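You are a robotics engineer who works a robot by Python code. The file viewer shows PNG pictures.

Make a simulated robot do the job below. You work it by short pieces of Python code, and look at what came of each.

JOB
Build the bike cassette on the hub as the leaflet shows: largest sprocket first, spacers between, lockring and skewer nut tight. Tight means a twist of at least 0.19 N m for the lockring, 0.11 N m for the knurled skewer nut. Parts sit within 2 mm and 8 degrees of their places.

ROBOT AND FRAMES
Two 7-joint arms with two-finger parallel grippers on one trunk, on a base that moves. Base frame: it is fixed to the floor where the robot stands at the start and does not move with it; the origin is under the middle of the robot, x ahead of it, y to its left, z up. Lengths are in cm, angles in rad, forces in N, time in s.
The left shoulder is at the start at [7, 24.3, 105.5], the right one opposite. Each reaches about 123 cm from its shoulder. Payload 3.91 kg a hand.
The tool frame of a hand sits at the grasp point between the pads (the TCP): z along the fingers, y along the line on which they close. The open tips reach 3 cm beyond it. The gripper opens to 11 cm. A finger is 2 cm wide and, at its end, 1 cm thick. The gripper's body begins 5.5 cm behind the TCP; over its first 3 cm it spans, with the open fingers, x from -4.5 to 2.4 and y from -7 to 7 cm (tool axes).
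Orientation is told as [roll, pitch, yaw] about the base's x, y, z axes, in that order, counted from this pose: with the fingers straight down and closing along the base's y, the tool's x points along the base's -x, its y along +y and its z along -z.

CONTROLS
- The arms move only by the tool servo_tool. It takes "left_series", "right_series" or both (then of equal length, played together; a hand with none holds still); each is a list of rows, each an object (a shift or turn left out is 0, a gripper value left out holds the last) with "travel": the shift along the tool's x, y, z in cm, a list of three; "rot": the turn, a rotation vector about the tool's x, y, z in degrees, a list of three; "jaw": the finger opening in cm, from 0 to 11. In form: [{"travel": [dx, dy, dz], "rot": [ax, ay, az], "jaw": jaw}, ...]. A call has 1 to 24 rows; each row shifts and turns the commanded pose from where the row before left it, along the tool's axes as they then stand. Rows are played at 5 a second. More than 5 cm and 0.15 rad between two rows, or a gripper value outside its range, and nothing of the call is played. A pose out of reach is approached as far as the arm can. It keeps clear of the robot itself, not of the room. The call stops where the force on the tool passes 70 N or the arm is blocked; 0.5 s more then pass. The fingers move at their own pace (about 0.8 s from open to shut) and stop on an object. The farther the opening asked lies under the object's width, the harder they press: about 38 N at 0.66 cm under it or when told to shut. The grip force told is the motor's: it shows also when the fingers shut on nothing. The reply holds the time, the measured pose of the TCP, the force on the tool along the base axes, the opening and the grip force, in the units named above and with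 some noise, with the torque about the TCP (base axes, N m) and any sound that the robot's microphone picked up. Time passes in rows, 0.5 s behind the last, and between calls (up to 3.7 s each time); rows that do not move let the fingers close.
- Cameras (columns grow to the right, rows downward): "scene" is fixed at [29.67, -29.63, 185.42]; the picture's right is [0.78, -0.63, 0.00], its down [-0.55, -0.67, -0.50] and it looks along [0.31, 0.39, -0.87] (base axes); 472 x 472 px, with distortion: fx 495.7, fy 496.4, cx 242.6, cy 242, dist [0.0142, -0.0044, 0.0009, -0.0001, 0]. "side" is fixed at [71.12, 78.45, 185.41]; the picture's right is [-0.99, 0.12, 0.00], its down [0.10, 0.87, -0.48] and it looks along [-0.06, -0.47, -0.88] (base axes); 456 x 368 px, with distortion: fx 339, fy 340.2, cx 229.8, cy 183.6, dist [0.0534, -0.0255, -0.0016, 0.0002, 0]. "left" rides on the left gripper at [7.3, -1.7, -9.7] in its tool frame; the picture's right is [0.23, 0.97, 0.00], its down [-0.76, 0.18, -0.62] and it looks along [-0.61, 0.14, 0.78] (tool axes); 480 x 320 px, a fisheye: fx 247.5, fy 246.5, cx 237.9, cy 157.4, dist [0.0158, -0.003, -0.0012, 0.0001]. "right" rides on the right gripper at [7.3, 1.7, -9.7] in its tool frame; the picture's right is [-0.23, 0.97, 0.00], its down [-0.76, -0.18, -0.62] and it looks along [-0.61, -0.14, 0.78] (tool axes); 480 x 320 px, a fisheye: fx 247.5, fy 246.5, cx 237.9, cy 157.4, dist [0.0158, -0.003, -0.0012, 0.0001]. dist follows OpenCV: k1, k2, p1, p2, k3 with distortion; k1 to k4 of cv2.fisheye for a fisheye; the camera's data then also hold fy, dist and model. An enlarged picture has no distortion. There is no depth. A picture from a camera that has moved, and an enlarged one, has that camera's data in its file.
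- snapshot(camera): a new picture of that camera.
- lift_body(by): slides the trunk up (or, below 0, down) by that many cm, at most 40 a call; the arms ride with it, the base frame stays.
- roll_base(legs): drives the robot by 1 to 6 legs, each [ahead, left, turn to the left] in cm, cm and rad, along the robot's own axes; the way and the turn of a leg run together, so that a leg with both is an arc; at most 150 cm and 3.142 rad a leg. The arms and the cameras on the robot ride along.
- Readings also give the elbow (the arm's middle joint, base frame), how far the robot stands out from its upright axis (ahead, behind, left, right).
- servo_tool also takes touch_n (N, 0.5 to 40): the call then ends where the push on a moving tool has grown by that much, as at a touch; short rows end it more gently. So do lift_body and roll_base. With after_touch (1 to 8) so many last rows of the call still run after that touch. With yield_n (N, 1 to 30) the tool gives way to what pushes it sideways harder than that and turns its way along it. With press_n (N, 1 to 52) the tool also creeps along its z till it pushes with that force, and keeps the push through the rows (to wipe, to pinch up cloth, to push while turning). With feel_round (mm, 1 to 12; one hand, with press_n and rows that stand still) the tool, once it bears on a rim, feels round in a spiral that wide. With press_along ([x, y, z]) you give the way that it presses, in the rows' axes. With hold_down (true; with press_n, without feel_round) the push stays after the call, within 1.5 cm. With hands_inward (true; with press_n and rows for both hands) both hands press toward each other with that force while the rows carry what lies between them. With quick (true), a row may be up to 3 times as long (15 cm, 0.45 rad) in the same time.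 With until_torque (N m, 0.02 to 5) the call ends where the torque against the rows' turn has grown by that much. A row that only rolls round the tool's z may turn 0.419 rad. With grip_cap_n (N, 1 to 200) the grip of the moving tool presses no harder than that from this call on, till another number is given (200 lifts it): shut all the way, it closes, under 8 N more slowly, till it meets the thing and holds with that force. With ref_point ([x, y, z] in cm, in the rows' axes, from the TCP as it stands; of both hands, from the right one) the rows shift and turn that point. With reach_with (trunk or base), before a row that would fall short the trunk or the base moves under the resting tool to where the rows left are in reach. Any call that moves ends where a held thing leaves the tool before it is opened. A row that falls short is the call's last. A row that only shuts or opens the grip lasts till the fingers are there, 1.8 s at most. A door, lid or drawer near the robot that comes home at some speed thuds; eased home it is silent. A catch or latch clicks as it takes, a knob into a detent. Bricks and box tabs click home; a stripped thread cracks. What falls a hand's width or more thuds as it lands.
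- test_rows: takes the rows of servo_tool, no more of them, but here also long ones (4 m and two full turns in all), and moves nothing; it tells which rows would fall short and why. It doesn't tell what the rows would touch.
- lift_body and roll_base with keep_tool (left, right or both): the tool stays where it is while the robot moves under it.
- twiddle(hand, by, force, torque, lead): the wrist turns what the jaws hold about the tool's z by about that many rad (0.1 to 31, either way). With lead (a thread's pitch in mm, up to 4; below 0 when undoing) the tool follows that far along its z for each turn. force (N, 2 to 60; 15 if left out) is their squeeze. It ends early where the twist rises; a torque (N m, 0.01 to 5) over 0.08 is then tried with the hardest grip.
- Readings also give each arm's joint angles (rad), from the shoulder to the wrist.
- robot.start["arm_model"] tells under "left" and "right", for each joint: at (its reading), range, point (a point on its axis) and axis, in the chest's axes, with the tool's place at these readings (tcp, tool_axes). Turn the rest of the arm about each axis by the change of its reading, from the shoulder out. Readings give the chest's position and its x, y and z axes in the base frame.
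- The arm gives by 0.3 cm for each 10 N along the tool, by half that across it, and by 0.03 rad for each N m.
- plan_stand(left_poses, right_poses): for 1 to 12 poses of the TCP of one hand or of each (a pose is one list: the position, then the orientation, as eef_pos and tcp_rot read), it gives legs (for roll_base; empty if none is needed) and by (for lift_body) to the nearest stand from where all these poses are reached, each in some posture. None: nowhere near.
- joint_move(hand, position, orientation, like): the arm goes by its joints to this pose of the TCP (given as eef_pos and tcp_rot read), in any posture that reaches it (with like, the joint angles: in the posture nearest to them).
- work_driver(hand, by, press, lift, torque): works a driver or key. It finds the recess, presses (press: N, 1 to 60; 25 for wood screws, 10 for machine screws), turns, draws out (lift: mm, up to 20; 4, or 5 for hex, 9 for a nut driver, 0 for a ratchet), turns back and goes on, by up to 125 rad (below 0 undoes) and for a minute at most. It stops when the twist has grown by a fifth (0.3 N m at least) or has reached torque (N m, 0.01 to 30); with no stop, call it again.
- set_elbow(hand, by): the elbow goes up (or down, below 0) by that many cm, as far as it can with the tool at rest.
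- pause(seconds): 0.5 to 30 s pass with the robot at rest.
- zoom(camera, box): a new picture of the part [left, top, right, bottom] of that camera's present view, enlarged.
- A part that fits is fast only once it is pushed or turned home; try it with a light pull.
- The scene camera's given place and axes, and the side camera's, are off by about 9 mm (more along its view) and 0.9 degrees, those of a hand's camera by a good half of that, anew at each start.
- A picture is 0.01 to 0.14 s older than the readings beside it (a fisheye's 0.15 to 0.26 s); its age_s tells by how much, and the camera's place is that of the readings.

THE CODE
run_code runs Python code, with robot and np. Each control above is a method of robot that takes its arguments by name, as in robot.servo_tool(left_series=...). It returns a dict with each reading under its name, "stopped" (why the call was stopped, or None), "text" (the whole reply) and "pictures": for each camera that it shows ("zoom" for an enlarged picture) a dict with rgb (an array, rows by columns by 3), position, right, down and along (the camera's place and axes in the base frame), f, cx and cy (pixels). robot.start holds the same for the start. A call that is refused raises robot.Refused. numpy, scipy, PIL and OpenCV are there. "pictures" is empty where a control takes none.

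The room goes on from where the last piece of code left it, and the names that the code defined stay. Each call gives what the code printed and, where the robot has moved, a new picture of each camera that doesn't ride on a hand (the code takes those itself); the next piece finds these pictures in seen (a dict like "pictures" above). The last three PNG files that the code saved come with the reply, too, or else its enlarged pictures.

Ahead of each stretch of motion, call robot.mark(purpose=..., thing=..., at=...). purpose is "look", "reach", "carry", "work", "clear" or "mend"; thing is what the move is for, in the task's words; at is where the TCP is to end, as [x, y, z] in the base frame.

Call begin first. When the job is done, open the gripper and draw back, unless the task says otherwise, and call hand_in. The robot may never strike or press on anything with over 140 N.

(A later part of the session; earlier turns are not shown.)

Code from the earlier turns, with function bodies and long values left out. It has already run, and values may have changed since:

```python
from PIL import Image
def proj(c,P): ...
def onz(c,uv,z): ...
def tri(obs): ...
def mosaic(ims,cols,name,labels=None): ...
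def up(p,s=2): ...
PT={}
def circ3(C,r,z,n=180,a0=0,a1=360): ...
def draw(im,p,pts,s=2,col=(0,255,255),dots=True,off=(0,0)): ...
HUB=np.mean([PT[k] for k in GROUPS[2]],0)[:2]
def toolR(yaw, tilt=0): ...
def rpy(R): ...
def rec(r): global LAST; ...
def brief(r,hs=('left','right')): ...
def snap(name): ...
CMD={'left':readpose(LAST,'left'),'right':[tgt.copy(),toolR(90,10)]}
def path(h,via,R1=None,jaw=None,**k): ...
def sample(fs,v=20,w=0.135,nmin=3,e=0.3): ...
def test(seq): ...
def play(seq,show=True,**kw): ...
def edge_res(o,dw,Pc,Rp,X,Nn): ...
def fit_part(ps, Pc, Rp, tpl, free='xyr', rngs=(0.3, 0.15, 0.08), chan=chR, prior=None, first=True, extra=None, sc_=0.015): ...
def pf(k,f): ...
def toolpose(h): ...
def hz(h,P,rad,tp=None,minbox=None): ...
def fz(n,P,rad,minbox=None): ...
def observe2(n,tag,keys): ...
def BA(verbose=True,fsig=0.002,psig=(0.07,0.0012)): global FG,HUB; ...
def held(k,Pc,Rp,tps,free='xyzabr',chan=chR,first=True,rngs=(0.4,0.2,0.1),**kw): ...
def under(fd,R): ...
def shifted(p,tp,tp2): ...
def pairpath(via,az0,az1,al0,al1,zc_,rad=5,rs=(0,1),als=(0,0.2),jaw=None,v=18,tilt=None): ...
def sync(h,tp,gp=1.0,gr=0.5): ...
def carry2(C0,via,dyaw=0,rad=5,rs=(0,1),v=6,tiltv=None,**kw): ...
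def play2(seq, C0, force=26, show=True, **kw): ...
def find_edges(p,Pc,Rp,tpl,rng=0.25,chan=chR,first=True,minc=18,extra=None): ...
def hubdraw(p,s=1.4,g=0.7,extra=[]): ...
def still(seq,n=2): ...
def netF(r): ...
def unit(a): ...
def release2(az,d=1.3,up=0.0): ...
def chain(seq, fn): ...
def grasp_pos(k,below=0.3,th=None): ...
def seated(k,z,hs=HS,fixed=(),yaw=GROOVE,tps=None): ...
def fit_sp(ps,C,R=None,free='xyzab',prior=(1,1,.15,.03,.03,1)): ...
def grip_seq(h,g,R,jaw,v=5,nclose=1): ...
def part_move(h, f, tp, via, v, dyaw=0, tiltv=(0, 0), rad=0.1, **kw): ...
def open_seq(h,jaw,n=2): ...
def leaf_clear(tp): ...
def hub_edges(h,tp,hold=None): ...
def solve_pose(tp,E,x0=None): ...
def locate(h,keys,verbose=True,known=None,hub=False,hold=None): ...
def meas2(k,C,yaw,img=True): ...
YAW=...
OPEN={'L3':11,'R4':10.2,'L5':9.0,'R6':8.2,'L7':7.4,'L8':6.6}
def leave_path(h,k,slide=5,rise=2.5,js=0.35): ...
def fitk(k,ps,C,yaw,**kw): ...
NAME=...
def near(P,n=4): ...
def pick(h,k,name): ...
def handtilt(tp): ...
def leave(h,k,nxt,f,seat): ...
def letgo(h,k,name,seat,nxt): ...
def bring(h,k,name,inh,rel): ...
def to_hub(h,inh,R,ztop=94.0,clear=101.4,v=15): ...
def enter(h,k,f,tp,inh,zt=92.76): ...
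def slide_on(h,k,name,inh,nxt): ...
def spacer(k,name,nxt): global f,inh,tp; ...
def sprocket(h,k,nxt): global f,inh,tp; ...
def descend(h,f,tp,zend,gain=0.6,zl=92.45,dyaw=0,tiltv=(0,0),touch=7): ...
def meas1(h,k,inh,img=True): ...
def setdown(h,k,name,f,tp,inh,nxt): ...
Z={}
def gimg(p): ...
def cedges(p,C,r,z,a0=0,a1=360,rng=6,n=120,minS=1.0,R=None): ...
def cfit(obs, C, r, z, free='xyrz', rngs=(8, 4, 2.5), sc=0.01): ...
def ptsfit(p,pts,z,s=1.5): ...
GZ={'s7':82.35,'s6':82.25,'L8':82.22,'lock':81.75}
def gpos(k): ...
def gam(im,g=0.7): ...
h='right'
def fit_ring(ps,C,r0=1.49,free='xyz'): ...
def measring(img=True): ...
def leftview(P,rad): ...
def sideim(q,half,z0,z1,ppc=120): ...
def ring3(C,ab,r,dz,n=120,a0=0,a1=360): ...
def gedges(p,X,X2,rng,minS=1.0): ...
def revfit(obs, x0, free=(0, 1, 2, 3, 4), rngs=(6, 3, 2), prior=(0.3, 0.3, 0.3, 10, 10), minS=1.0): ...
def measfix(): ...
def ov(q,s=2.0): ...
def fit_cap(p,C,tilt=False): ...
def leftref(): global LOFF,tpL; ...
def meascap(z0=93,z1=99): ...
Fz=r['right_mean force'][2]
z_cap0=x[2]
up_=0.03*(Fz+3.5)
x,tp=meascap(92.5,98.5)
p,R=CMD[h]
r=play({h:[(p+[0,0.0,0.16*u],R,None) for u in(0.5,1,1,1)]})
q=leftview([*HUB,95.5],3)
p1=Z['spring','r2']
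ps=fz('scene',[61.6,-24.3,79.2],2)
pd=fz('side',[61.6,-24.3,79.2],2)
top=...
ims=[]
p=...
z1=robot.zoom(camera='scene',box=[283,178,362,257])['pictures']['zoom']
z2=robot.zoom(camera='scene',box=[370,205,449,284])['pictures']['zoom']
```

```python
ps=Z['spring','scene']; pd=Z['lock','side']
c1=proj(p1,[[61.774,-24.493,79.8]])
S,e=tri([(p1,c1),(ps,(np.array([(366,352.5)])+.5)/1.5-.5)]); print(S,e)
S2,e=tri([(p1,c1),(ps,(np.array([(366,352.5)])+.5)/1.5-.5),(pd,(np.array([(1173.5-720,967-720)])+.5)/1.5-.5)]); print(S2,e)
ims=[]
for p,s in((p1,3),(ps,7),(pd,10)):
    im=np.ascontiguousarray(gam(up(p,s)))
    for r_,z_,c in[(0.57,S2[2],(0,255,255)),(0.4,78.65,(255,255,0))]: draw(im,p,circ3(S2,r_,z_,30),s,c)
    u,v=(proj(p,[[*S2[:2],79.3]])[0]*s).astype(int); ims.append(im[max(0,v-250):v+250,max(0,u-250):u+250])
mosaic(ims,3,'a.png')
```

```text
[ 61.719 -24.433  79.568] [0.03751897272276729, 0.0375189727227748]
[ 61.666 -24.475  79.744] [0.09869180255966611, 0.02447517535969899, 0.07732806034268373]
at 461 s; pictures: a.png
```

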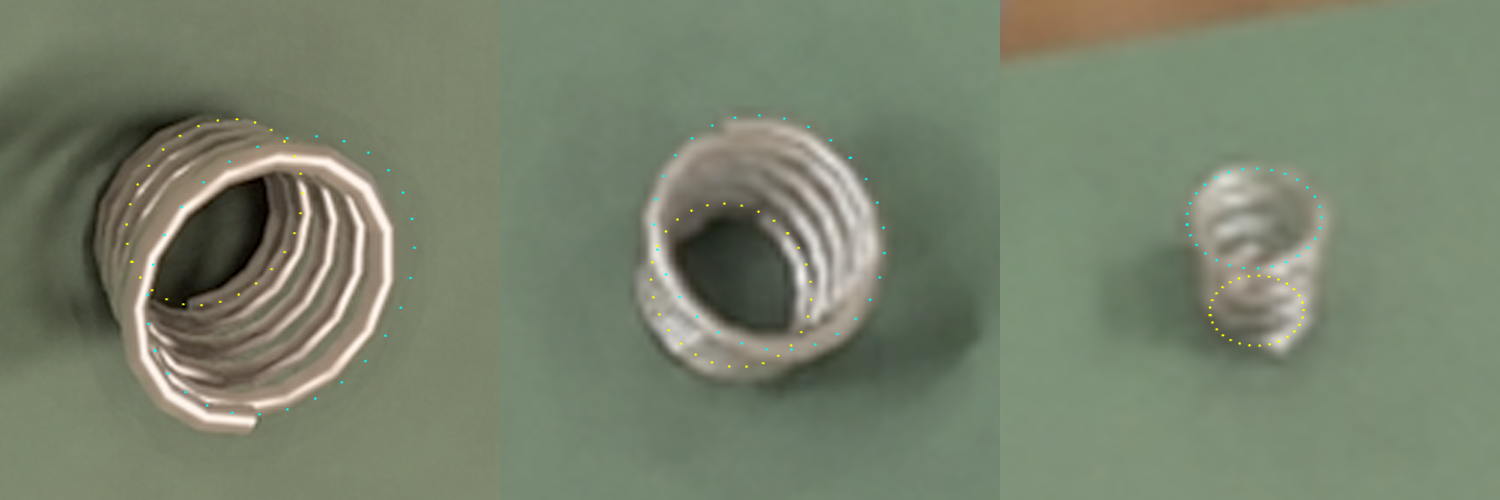

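```python
PT['spring']=np.array([61.68,-24.47,79.8]); YAW['spring']=72; OPEN['spring']=2.6; GZ['spring']=82.1; NAME['spring']='spring'
CMD[h][0]=np.array([68.86,21.72,97.08])
robot.mark(purpose='clear',thing=NAME['cap'],at=list(CMD[h][0]))
r=play(open_seq(h,3.2,1))
tp=toolpose(h); sync(h,tp,0.7,0.5)
seq=still(sample({h:leave_path(h,'spring',3.5,rise=2.0,js=0.45)},v=18),2); t=test(seq); assert t.startswith('every'),t
robot.mark(purpose='reach',thing='spring',at=list(gpos('spring')))
r=play(seq)
tp=toolpose(h); p=hz(h,[*PT['spring'][:2],79.3],1.3,tp); Z['spring','r3']=p
im=np.ascontiguousarray(gam(up(p,1.5)))
for r_,z_,c in[(0.57,79.75,(0,255,255)),(0.45,78.65,(255,255,0))]: draw(im,p,circ3(PT['spring'],r_,z_,30),1.5,c)
q=leftview([*HUB,95.5],3); mosaic([im,sideim(q,3,92.5,98.5)],2,'a.png')
```

```text
t 462.1 stopped: None
  right [68.87, 21.67, 97.14] [-0.17  0.17 72.02] F [0.9, 0.0, 0.2] M [0.01, 0.02, 0.01] w 3.17 g 0.0 elb [58.26, -27.41, 116.5]
  * left_mean force [0.11, 0.03, 0.35]
  * right_mean force [0.17, -1.02, -0.39]
  * right joints allow a turn about the tool's z of [2.967, -3.142]
  err right [ 0.01 -0.05  0.06] [-0.16  -0.139  0.021] n 1
t 467.8 stopped: None
  right [61.78, -24.44, 84.46] [-0.06 -0.11 72.14] F [-0.1, -0.4, 0.2] M [0.02, 0.03, 0.01] w 2.57 g 0.0 elb [24.23, -54.38, 119.08]
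  * left_mean force [-0.18, 0.05, -0.23]
  * right_mean force [0.08, -0.09, 0.0]
  * right joints allow a turn about the tool's z of [3.491, -2.443]
  err right [ 0.1   0.03 -0.14] [ 0.091 -0.09   0.135] n 23
at 468 s; pictures: scene, side, a.png
```

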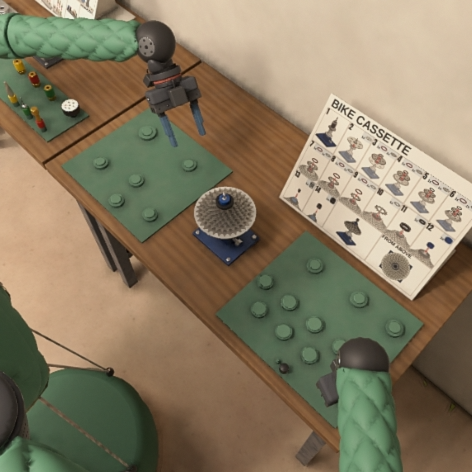

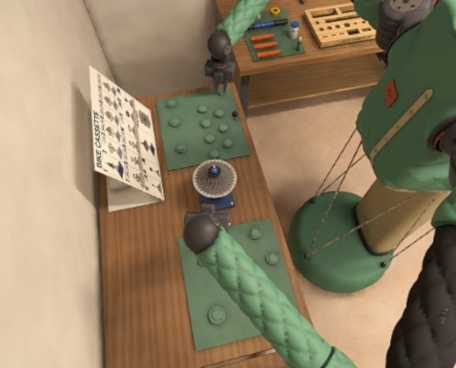

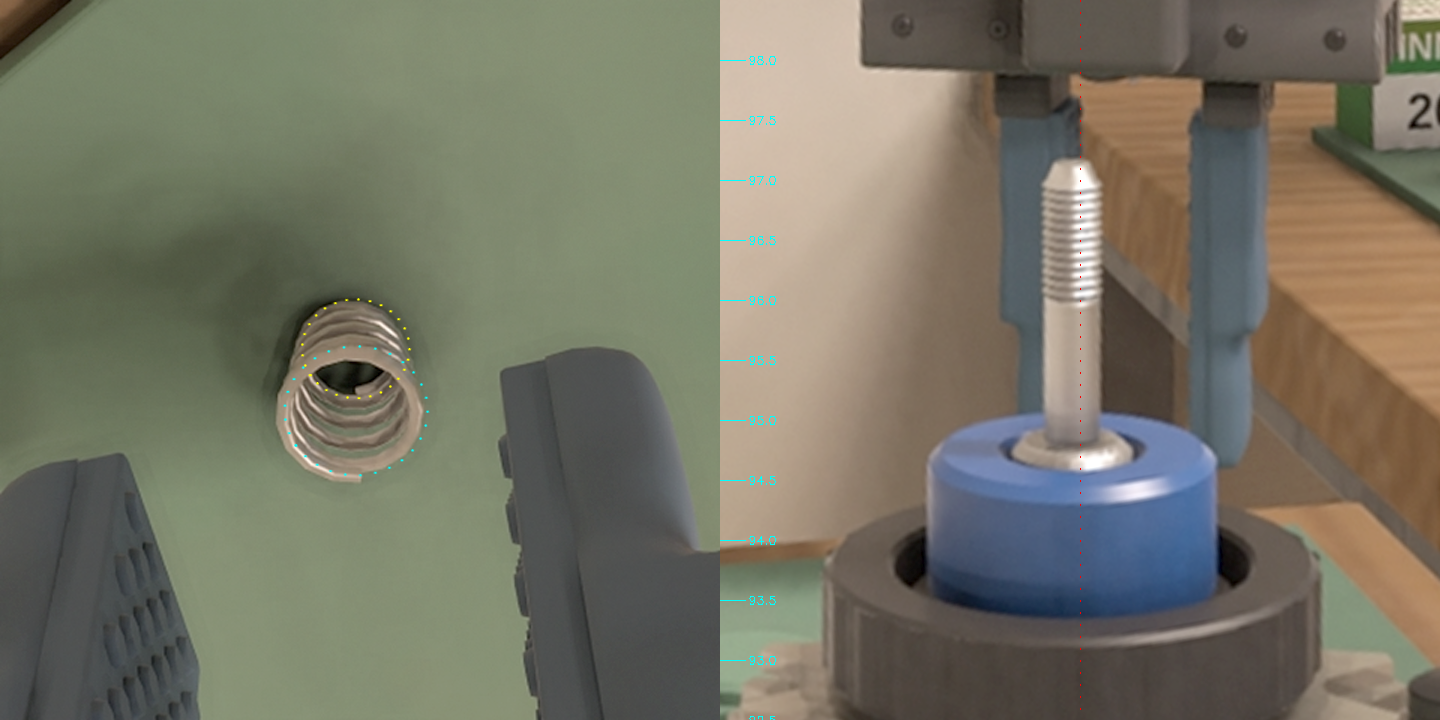

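```python
a=onz(p,(np.array([(350,411)])+.5)/1.5-.5,79.75)[0]; b=onz(p,(np.array([(351,349)])+.5)/1.5-.5,78.65)[0]; print(a,b,tp[0])
sync(h,tp,1,0.6); g=np.array([*((a+b)/2)[:2],82.08])
robot.mark(purpose='reach',thing='spring',at=list(g))
s=sample({h:path(h,[g],toolR(72),1.9,js=0.1)},v=4); s[h]+=[(g,toolR(72),None),(g,toolR(72),0.0)]+[(g,toolR(72),None)]*2
r=play(s,grip_cap_n=8)
tp=toolpose(h); p=hz(h,[*g[:2],79.3],1.3,tp); Z['spring','r4']=p
im=np.ascontiguousarray(gam(up(p,1.5)))
for r_,z_,c in[(0.57,79.75,(0,255,255)),(0.45,78.65,(255,255,0))]: draw(im,p,circ3(tp[0],r_,z_,30),1.5,c)
pd=fz('side',[*g[:2],79.3],2); im2=gam(up(pd,5)); u,v=(proj(pd,[[*g[:2],79.5]])[0]*5).astype(int)
mosaic([im,im2[v-300:v+300,u-300:u+300]],2,'a.png')
```

```text
[ 61.716 -24.499  79.75 ] [ 61.711 -24.489  78.65 ] [ 61.795 -24.48   84.447]
t 470.1 stopped: None
  right [61.52, -24.55, 82.08] [ 0.06 -0.17 71.85] F [0.2, 0.2, 0.8] M [0.01, 0.0, 0.02] w 1.17 g 8.0 elb [24.39, -54.57, 118.4]
  * left_mean force [-0.04, -0.03, 0.11]
  * right_mean force [0.11, -0.08, -0.04]
  * right joints allow a turn about the tool's z of [3.491, -2.443]
  err right [-0.193 -0.056  0.   ] [ 0.181  0.001 -0.151] n 9
at 470 s; pictures: scene, side, a.png
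```

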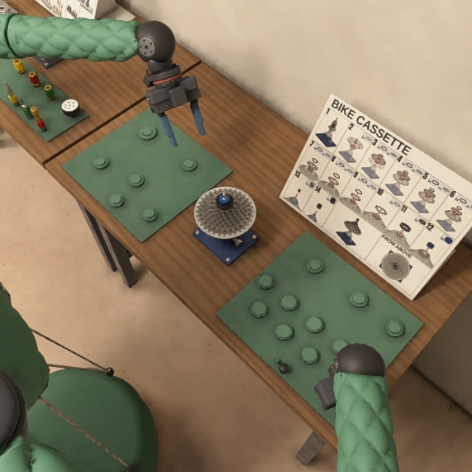

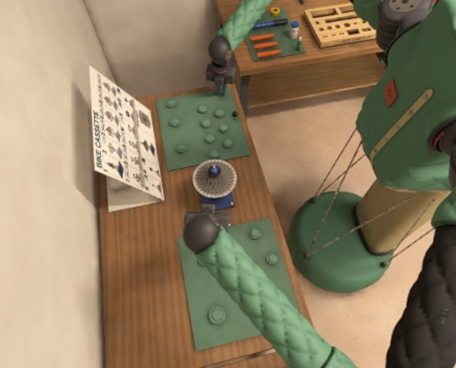

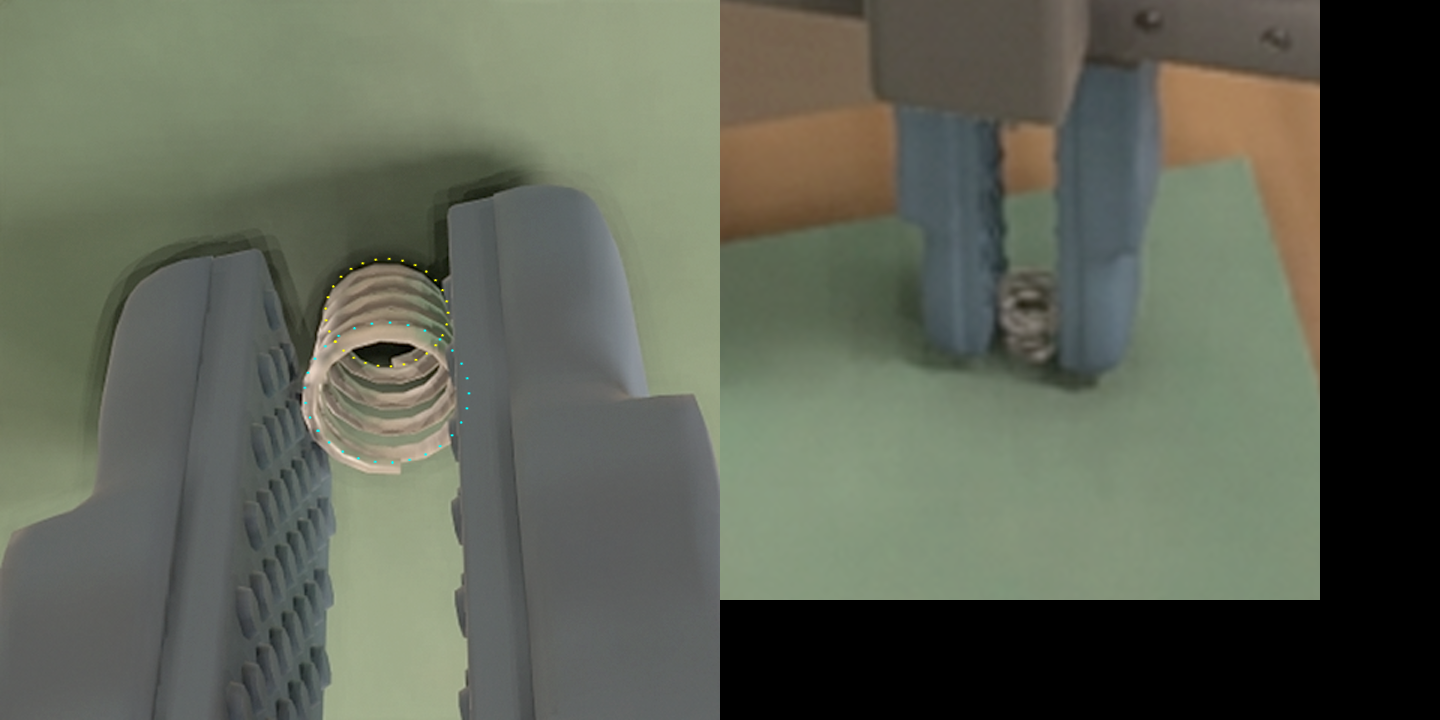

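```python
inh=np.array([-0.02,0.0,2.3]); sync(h,tp,0.7,0.5)
R=toolR(72); seq=to_hub(h,inh,R,98.7,clear=102.4); t=test(seq); assert t.startswith('every'),t
robot.mark(purpose='carry',thing='spring',at=[*HUB,98.35])
r=play(seq)
def measspr(z0=94,z1=100):
    tp=toolpose(h); C=tp[0]+tp[1]@inh
    tp=locate(h,['disc','L8'],hub=True,hold=(C,0.8)); C=tp[0]+tp[1]@inh; B=tp[0]+tp[1]@(inh+[0,0,1.12])
    p=hz(h,C-[0,0,0.8],1.3,tp); print('top off',C[:2]-HUB,C[2],'bottom off',B[:2]-HUB,B[2],'handtilt',handtilt(tp))
    q=leftview([*HUB,(z0+z1)/2],2.6)
    mosaic([hubdraw(p,1.5,extra=[circ3(C,0.57,C[2],30),circ3(B,0.45,B[2],30)]),sideim(q,2.4,z0,z1,150 if z1-z0<5 else 120)],2,'a.png')
    return C,tp
C,tp=measspr(94.5,99.3)
```

```text
t 477.2 stopped: None
  right [68.85, 21.86, 100.97] [-0.06  0.   71.73] F [0.1, -0.1, -1.1] M [-0.01, -0.01, 0.0] w 1.17 g 7.9 elb [58.59, -27.6, 118.53]
  * left_mean force [-0.05, -0.06, -0.14]
  * right_mean force [0.25, -0.12, -0.02]
  * right joints allow a turn about the tool's z of [2.793, -3.142]
  err right [ 0.008  0.216 -0.03 ] [-0.018 -0.054 -0.266] n 27
locate right ['disc', 'L8'] hub 50 inl 0.50 shift [ 0.024 -0.024 -0.007] corr [ 0.017  0.043 -0.017] | vs CMD [-0.002  0.219 -0.047] [ 0.086  0.053 -0.246]
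top off [-0.004  0.222] 98.65334248318408 bottom off [-0.005  0.224] 97.53334423272621 handtilt [0.086 0.053]
at 477 s; pictures: scene, side, a.png
```

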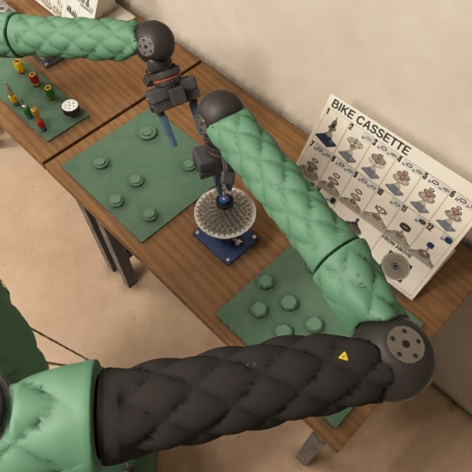

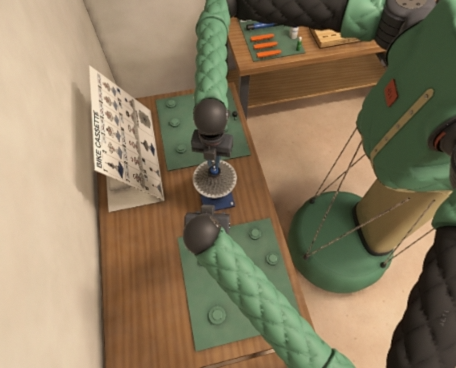

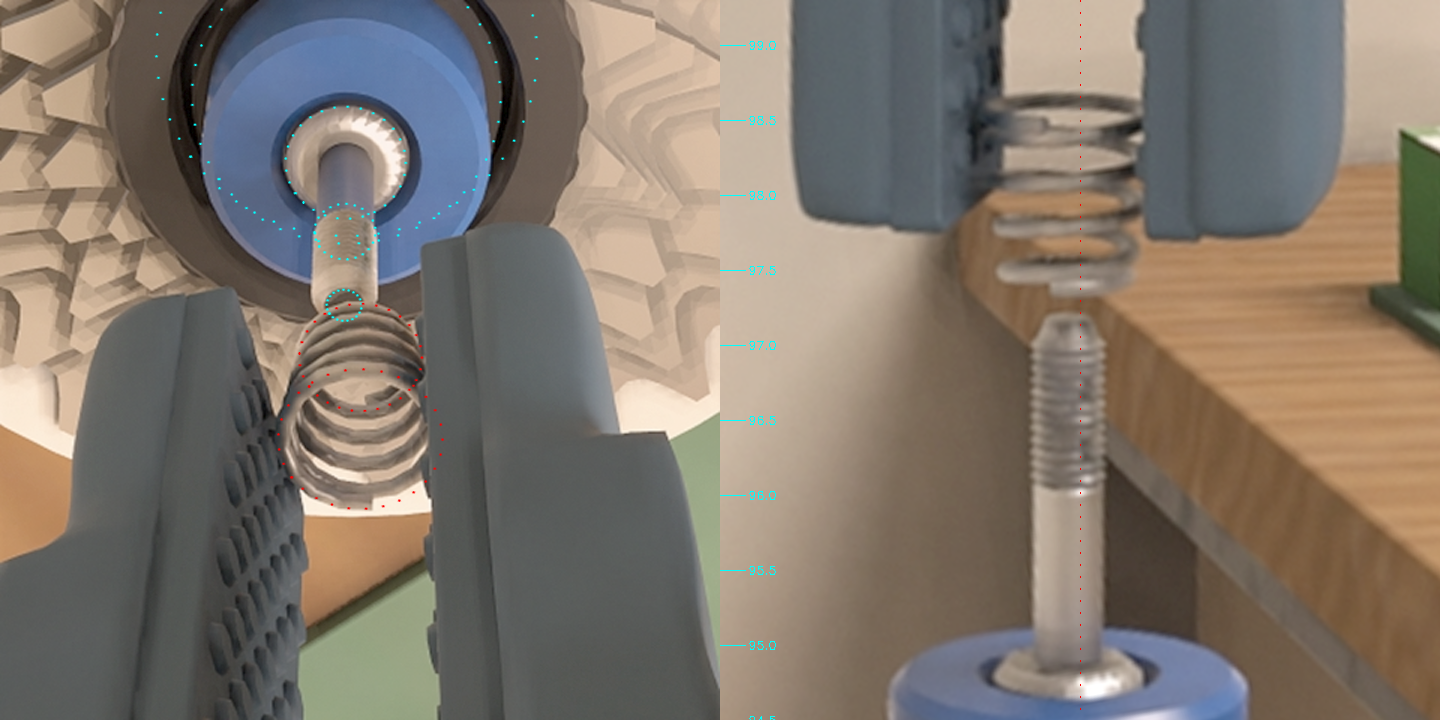

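```python
sync(h,tp,1,0); p,R=CMD[h]; d=np.array([0.0,-0.14,-0.15])
r=play({h:[(p+d*u,R,None) for u in(0.4,0.8,1,1,1)]})
C,tp=measspr(94.5,99.3)
```

```text
t 478.3 stopped: None
  right [68.77, 21.54, 100.78] [-0.06  0.   71.73] F [0.1, 0.1, 0.0] M [0.01, 0.02, -0.01] w 1.17 g 8.4 elb [58.41, -27.57, 118.51]
  * left_mean force [-0.03, 0.01, 0.43]
  * right_mean force [0.21, 0.09, -0.02]
  * right joints allow a turn about the tool's z of [2.793, -3.142]
  err right [-0.07  -0.183 -0.023] [-0.018 -0.054 -0.266] n 5
locate right ['disc', 'L8'] hub 38 inl 0.45 shift [ 0.025 -0.019 -0.001] corr [-0.006  0.012  0.004] | vs CMD [-0.049 -0.125  0.026] [ 0.079  0.051 -0.229]
top off [-0.053 -0.043] 98.52942798690871 bottom off [-0.054 -0.042] 97.40942948462975 handtilt [0.079 0.051]
at 478 s; pictures: scene, side, a.png
```

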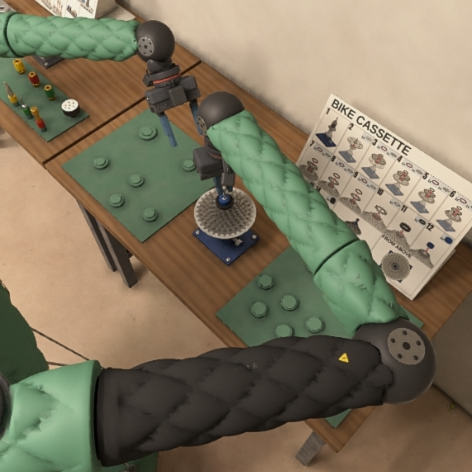

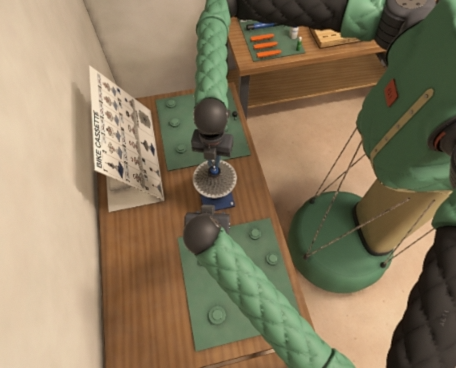

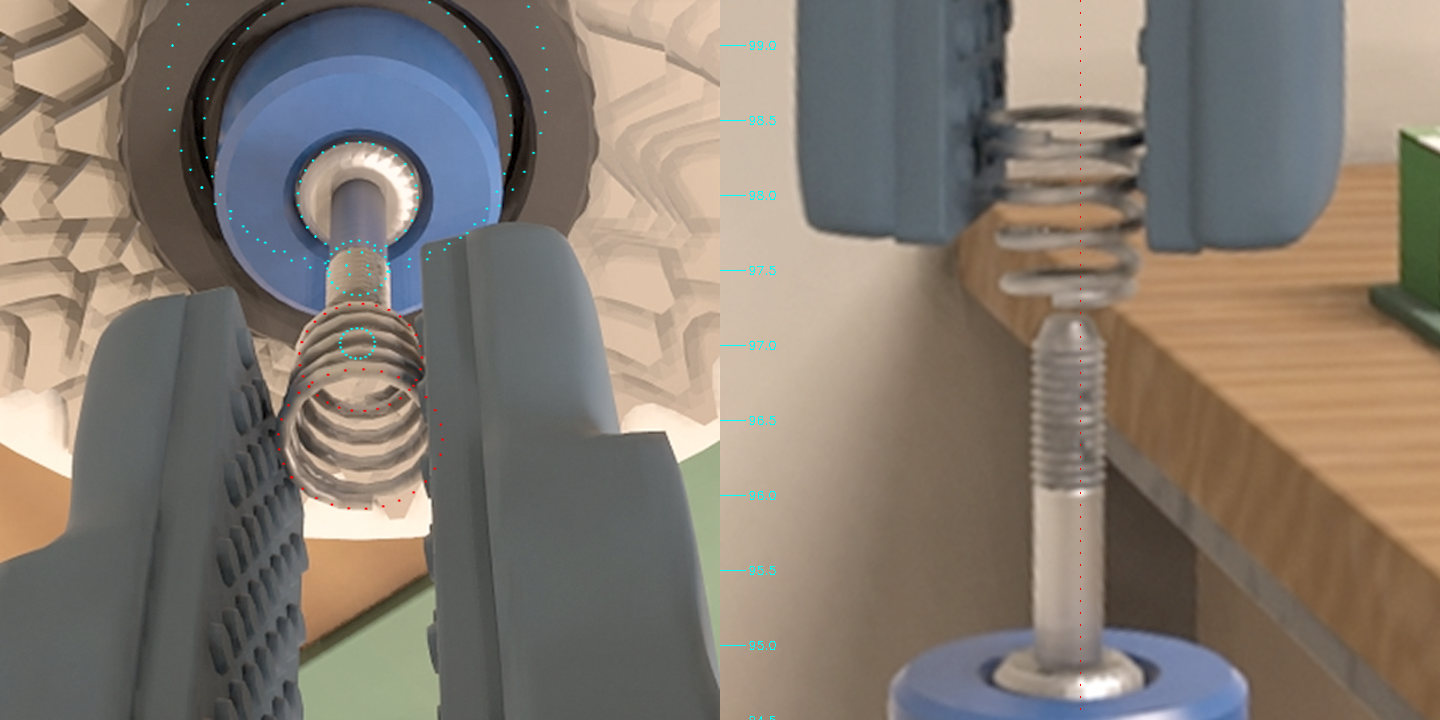

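```python
p,R=CMD[h]; d=np.array([0.02,0.01,0])
dz=[0.12,0.27,0.45,0.7,1.0,1.35,1.7,2.0,2.2,2.35,2.47,2.57]
r=play({h:[(p+d-[0,0,z],R,None) for z in dz]},touch_n=3)
C,tp=measspr(93.5,98.3)
```

```text
t 481.5 stopped: stopped in row 12 (right hand): the force on the tool changed by as much as was asked; the commanded pose now lies on the row's line, as far along as the tool got
  right [68.91, 21.61, 98.32] [ 0.06  0.   71.73] F [-0.2, 1.1, 1.7] M [-0.02, 0.01, 0.04] w 1.17 g 8.0 elb [58.42, -27.68, 117.56]
  * right joints allow a turn about the tool's z of [2.793, -3.142]
  * stopped in row 12 (right hand) the force on the tool changed by as much as was asked; the commanded pose now lies on the row's line, as far along as the tool got
  err right [0. 0. 0.] [0. 0. 0.] n 12
locate right ['disc', 'L8'] hub 18 inl 0.33 shift [ 0.015 -0.011  0.   ] corr [-0.084 -0.022  0.048] | vs CMD [-0.053  0.015  0.052] [0.059 0.052 0.055]
top off [ 0.011 -0.017] 96.07161618037256 bottom off [ 0.009 -0.015] 94.9516191233158 handtilt [0.077 0.106]
at 481 s; pictures: scene, side, a.png
```

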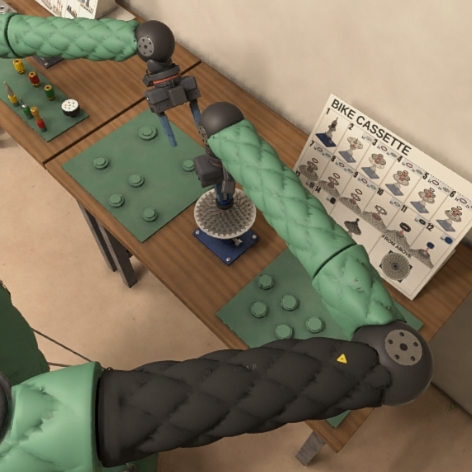

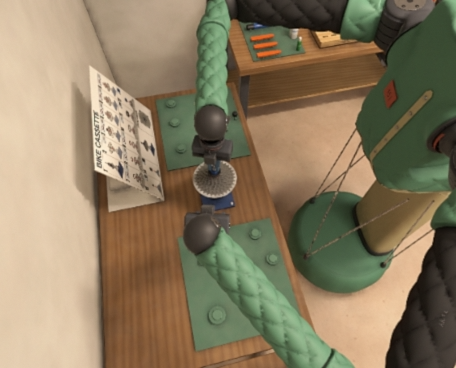

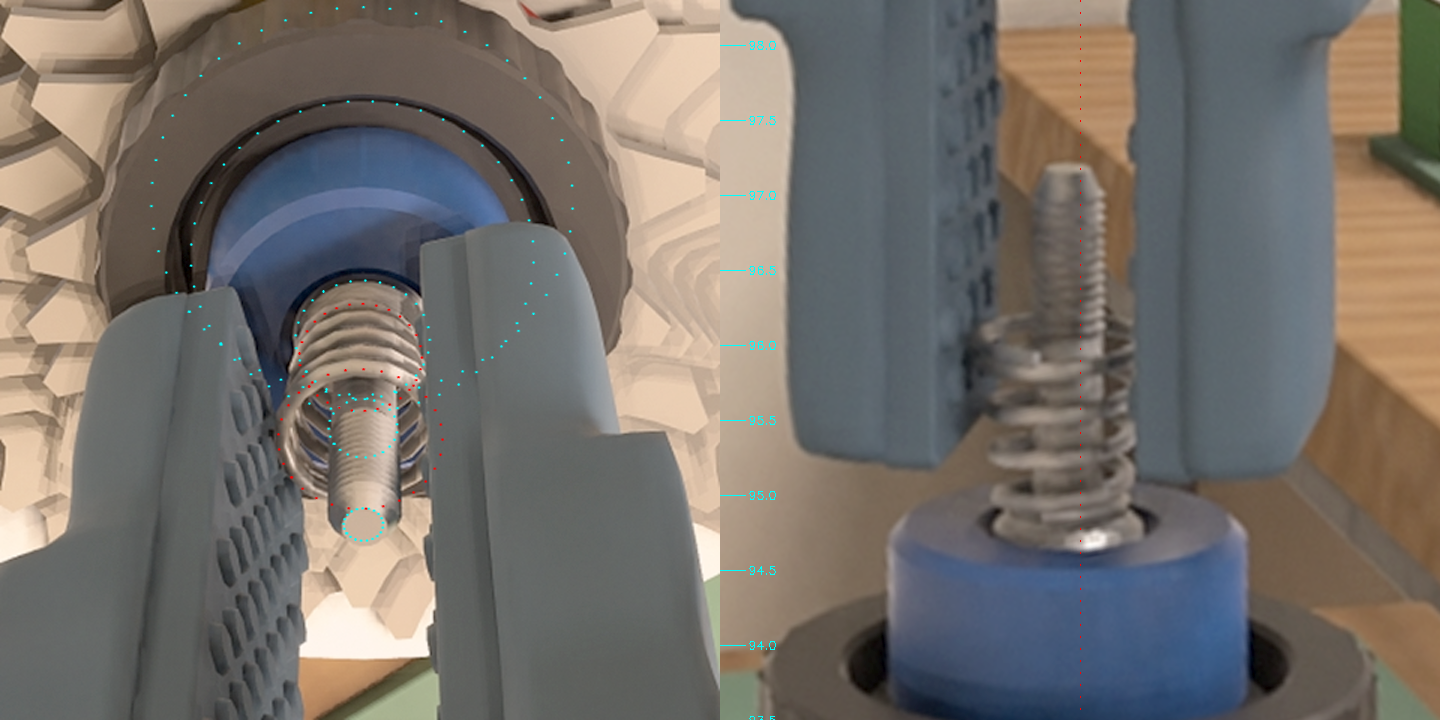

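```python
YAW['nut']=72; OPEN['nut']=3.2; GZ['nut']=81.95; NAME['nut']='skewer nut'
robot.mark(purpose='clear',thing='spring',at=list(CMD[h][0]))
r=play(open_seq(h,3.2,1),grip_cap_n=200)
tp=toolpose(h); sync(h,tp,0.7,0.5)
seq=still(sample({h:leave_path(h,'nut',3.0,rise=2.0,js=0.45)},v=18),2); t=test(seq); assert t.startswith('every'),t
robot.mark(purpose='reach',thing='skewer nut',at=list(gpos('nut')))
r=play(seq)
tp=toolpose(h); p=hz(h,[*PT['nut'][:2],79.7],1.8,tp); Z['nut','r2']=p
im=np.ascontiguousarray(gam(up(p,1.5)))
for r_,z_,c in[(0.6,80.49,(0,255,255)),(0.92,80.25,(0,255,255)),(1.0,78.65,(255,255,0))]: draw(im,p,circ3(PT['nut'],r_,z_,30),1.5,c)
q=leftview([*HUB,95.9],2.6); mosaic([im,sideim(q,2.4,93.5,98.3,150)],2,'a.png'); print(tp[0])
```

```text
t 482.1 stopped: None
  right [68.92, 21.59, 98.28] [ 0.06  0.   71.73] F [0.6, -0.4, 1.2] M [0.01, 0.01, 0.0] w 3.16 g 0.1 elb [58.42, -27.68, 117.56]
  * left_mean force [0.0, 0.48, 0.16]
  * right_mean force [0.07, 0.12, 0.25]
  * right joints allow a turn about the tool's z of [2.793, -3.142]
  err right [ 0.01 -0.02 -0.04] [0. 0. 0.] n 1
t 486.7 stopped: None
  right [57.35, -12.81, 84.57] [-0.06  0.06 72.19] F [-0.1, -0.4, 0.4] M [-0.02, 0.02, -0.03] w 3.16 g 0.1 elb [29.27, -52.55, 116.98]
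  * left_mean force [-0.07, -0.21, 0.27]
  * right_mean force [0.13, 0.08, 0.23]
  * right joints allow a turn about the tool's z of [3.142, -2.793]
  err right [ 0.01 -0.04  0.12] [-0.072 -0.037  0.193] n 19
[ 57.469 -12.891  84.59 ]
at 487 s; pictures: scene, side, a.png
```

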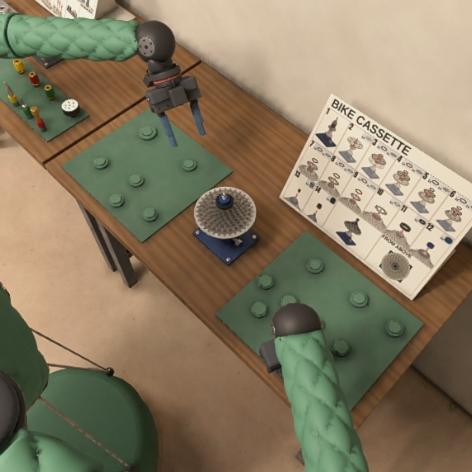

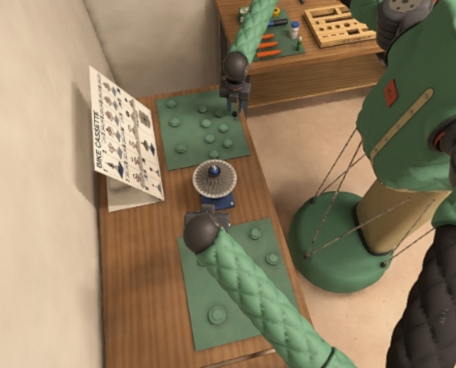

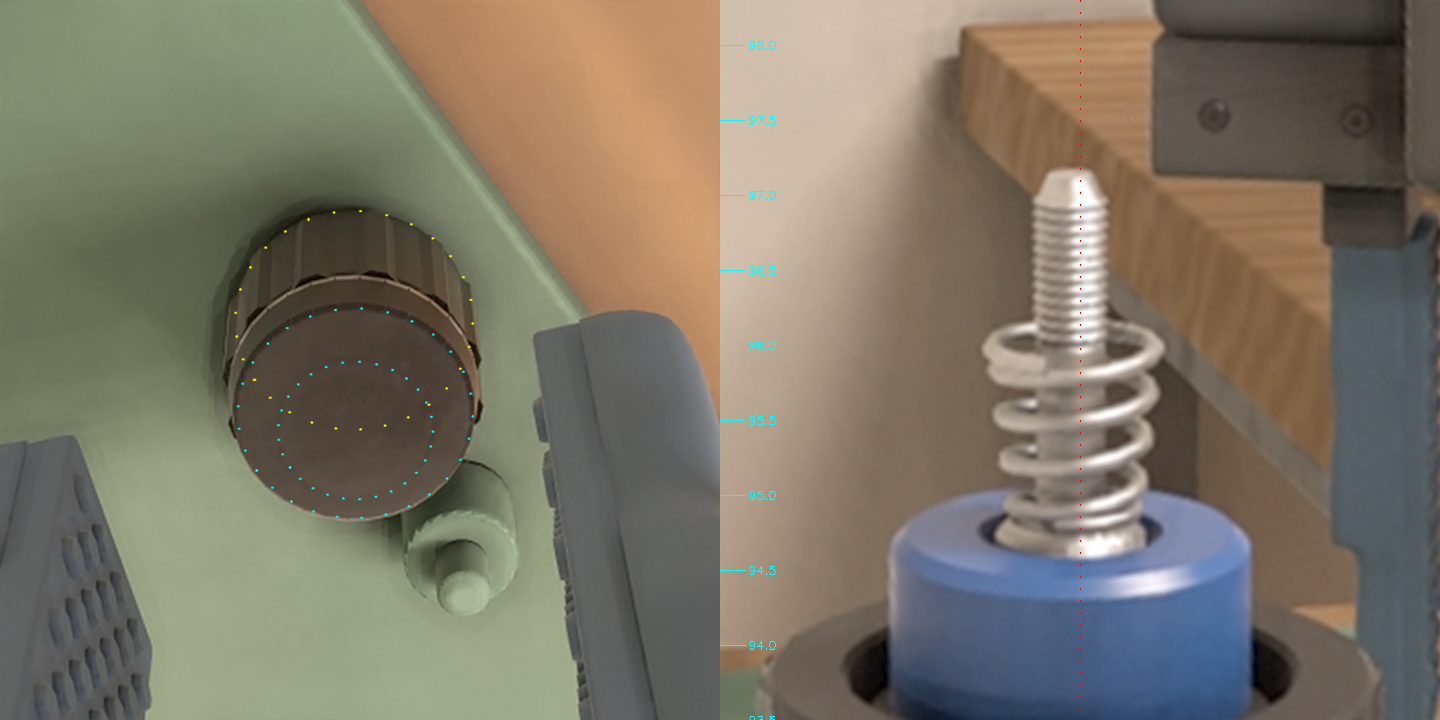

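```python
xn,n,inl=cfit([(p,0,360)],PT['nut'][:2],0.93,80.25,'xyr',rngs=(5,3,2)); print(xn,n,inl)
print('other view',cfit([(Z['nut','r1'],0,360)],PT['nut'][:2],0.92,80.25,'xyr',rngs=(5,3,2)),cfit([(Z['nut','r1'],0,360),(Z['nut','scene'],0,360)],PT['nut'][:2],0.92,80.25,'xyrz',rngs=(3,2,1.5)))
pin=onz(p,(np.array([(463,595)])+.5)/1.5-.5,80.1)[0]; print('pin',pin,toolR(72).T@(pin-np.r_[xn[:2],80.1]))
sync(h,tp,1,0.6); g=np.array([xn[0],xn[1],81.97])
robot.mark(purpose='reach',thing='skewer nut',at=list(g))
r=play(grip_seq(h,g,toolR(72),1.55))
def fit_nut(p,C,r0=None):
    r0=r0 or RN
    x,n,inl=cfit([(p,0,360)],C[:2],r0,C[2],'xy',rngs=(8,5),sc=0.02)
    x,n,inl=cfit([(p,0,360)],x[:2],r0,C[2],'xyz',rngs=(3,2,2)); return np.array([x[0],x[1],x[3]]),n,inl
RN=xn[2]
tp=toolpose(h); C=tp[0]+tp[1]@[0,0,1.72]; p=hz(h,C-[0,0,0.5],1.8,tp); C,n,inl=fit_nut(p,C); inh=tp[1].T@(C-tp[0]); print(C,n,inl,'in tool',inh)
im=np.ascontiguousarray(gam(up(p,1.5)))
for r_,z_,c in[(RN,C[2],(0,255,255)),(1.0,C[2]-1.6,(255,255,0))]: draw(im,p,circ3(C,r_,z_,40),1.5,c)
Image.fromarray(im).save('a.png')
```

```text
[ 57.34  -12.788   0.953  80.25 ] 120 1.0
other view (array([ 57.356, -12.687,   0.925,  80.25 ]), 120, 1.0) (array([ 57.351, -12.755,   0.926,  80.332]), 238, 0.9453781512605042)
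pin [ 57.475 -10.78   80.1  ] [-1.952  0.492  0.   ]
t 488.8 stopped: None
  right [57.37, -12.74, 81.92] [ 0.11 -0.11 71.96] F [0.3, 0.5, -0.3] M [-0.01, 0.01, 0.03] w 1.92 g 18.1 elb [29.82, -52.41, 115.9]
  * left_mean force [-0.11, 0.22, 0.62]
  * right_mean force [0.11, 0.3, 0.3]
  * right joints allow a turn about the tool's z of [3.142, -2.793]
  err right [ 0.03   0.048 -0.05 ] [ 0.144  0.074 -0.036] n 6
[ 57.299 -12.762  80.261] 120 1.0 in tool [ 0.037 -0.001  1.683]
at 489 s; pictures: scene, side, a.png
```

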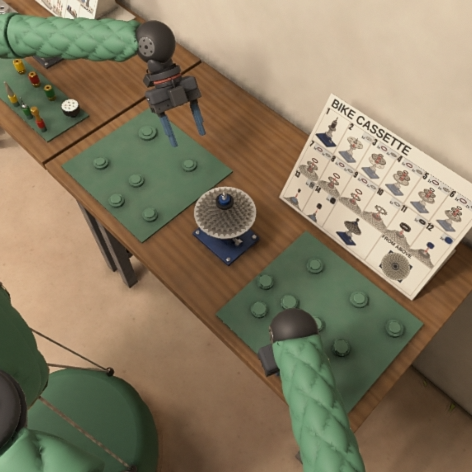

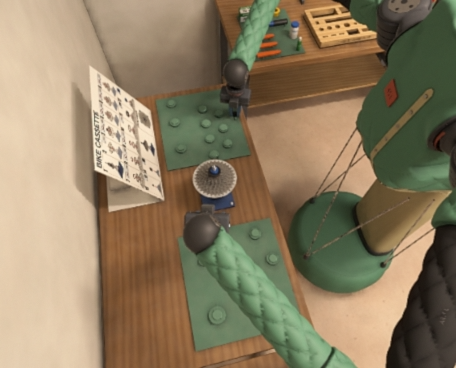

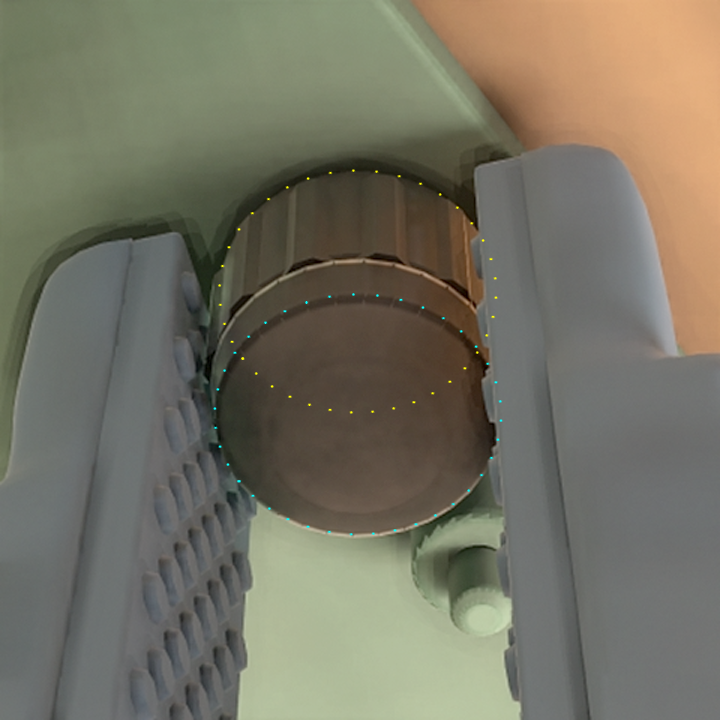

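```python
sync(h,tp,0.7,0.5); R=toolR(72); seq=to_hub(h,inh,R,99.1,clear=102.4); t=test(seq); assert t.startswith('every'),t
print([np.round(s[0],1).tolist() for s in seq[h][:5]])
robot.mark(purpose='carry',thing='skewer nut',at=[*HUB,100.2])
r=play(seq)
def measnut(z0=94.7,z1=99.5,held=True):
    tp=toolpose(h); C=tp[0]+tp[1]@inh
    tp=locate(h,['disc','L8'],hub=True,hold=(C-[0,0,0.8],1.5)); C=tp[0]+tp[1]@inh
    p=hz(h,C-[0,0,1.0],1.8,tp); C2,n,inl=fit_nut(p,C); B=tp[0]+tp[1]@(inh+[0,0,1.62])
    print('nut off',C2[:2]-HUB,C2[2],n,inl,'in tool',tp[1].T@(C2-tp[0]),'| bottom by inh',B[:2]-HUB,B[2],'handtilt',handtilt(tp),'tcp',tp[0][:2]-HUB,tp[0][2])
    q=leftview([*HUB,(z0+z1)/2],2.6)
    mosaic([hubdraw(p,1.5,extra=[circ3(C2,RN,C2[2],40),circ3(B,1.0,B[2],40),circ3(HUB,1.2,94.63,60)]),sideim(q,2.4,z0,z1,150)],2,'a.png')
    return C2,tp
C,tp=measnut()
```

```text
[[57.3, -12.7, 82.1], [57.3, -12.7, 82.8], [57.3, -12.7, 84.1], [57.5, -12.2, 86.0], [58.0, -10.7, 87.9]]
t 494.3 stopped: None
  right [68.8, 21.84, 100.7] [ 0.11 -0.06 71.96] F [0.3, 0.4, -0.2] M [0.01, 0.0, 0.0] w 1.92 g 18.0 elb [58.65, -27.34, 118.87]
  * left_mean force [0.05, 0.12, 0.16]
  * right_mean force [0.05, -0.17, -0.05]
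  * right joints allow a turn about the tool's z of [2.793, -3.142]
  err right [-0.058  0.141 -0.083] [ 0.09   0.091 -0.036] n 23
locate right ['disc', 'L8'] hub 41 inl 0.34 shift [ 0.009 -0.006 -0.009] corr [-0.059  0.008  0.052] | vs CMD [-0.163  0.136  0.009] [ 0.089  0.153 -0.007]
nut off [-0.157  0.146] 99.09082163769934 119 1.0 in tool [ 0.026 -0.008  1.701] | bottom by inh [-0.172  0.141] 97.48867152964814 handtilt [0.089 0.153] tcp [-0.153  0.171] 100.79216175941954
at 494 s; pictures: scene, side, a.png
```

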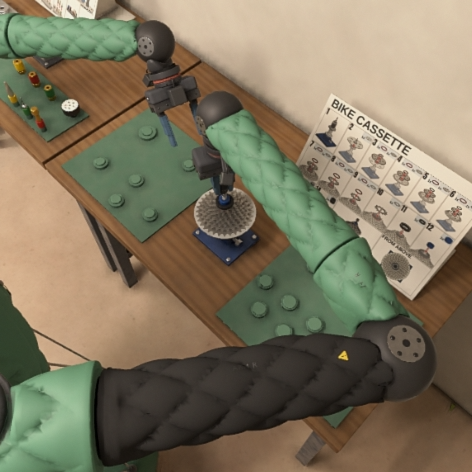

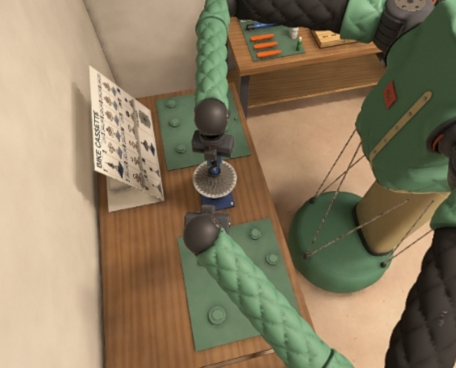

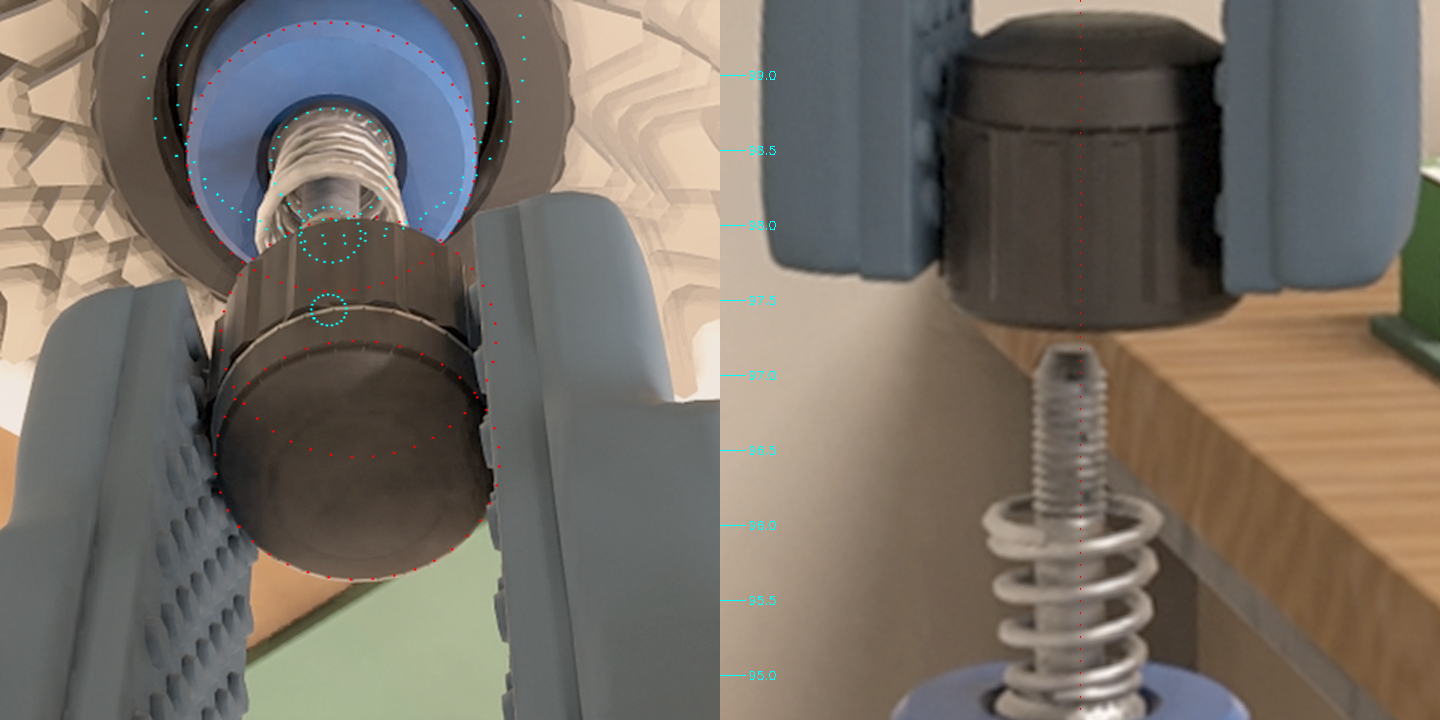

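```python
inh=np.array([0.03,-0.005,1.695]); sync(h,tp,1,0); p,R=CMD[h]; d=np.array([0.11,-0.07,-0.2])
r=play({h:[(p+d*u,R,None) for u in(0.4,0.8,1,1,1)]})
C,tp=measnut()
```

```text
t 495.4 stopped: None
  right [68.94, 21.56, 100.48] [ 0.11 -0.06 71.96] F [-0.6, 0.0, -0.4] M [0.01, -0.01, -0.02] w 1.92 g 18.7 elb [58.63, -27.49, 118.93]
  * left_mean force [0.13, -0.13, 0.02]
  * right_mean force [0.1, -0.01, 0.23]
  * right joints allow a turn about the tool's z of [2.793, -3.142]
  err right [ 0.135 -0.204 -0.112] [ 0.09   0.091 -0.036] n 5
locate right ['disc', 'L8'] hub 38 inl 0.24 shift [ 0.016 -0.005  0.001] corr [-0.032  0.008  0.03 ] | vs CMD [ 0.095 -0.066  0.027] [0.105 0.142 0.008]
nut off [0.061 0.025] 98.88753252653625 120 1.0 in tool [ 0.009 -0.016  1.731] | bottom by inh [0.039 0.011] 97.30398544615159 handtilt [0.105 0.142] tcp [0.052 0.035] 100.61901356486702
at 495 s; pictures: scene, side, a.png
```

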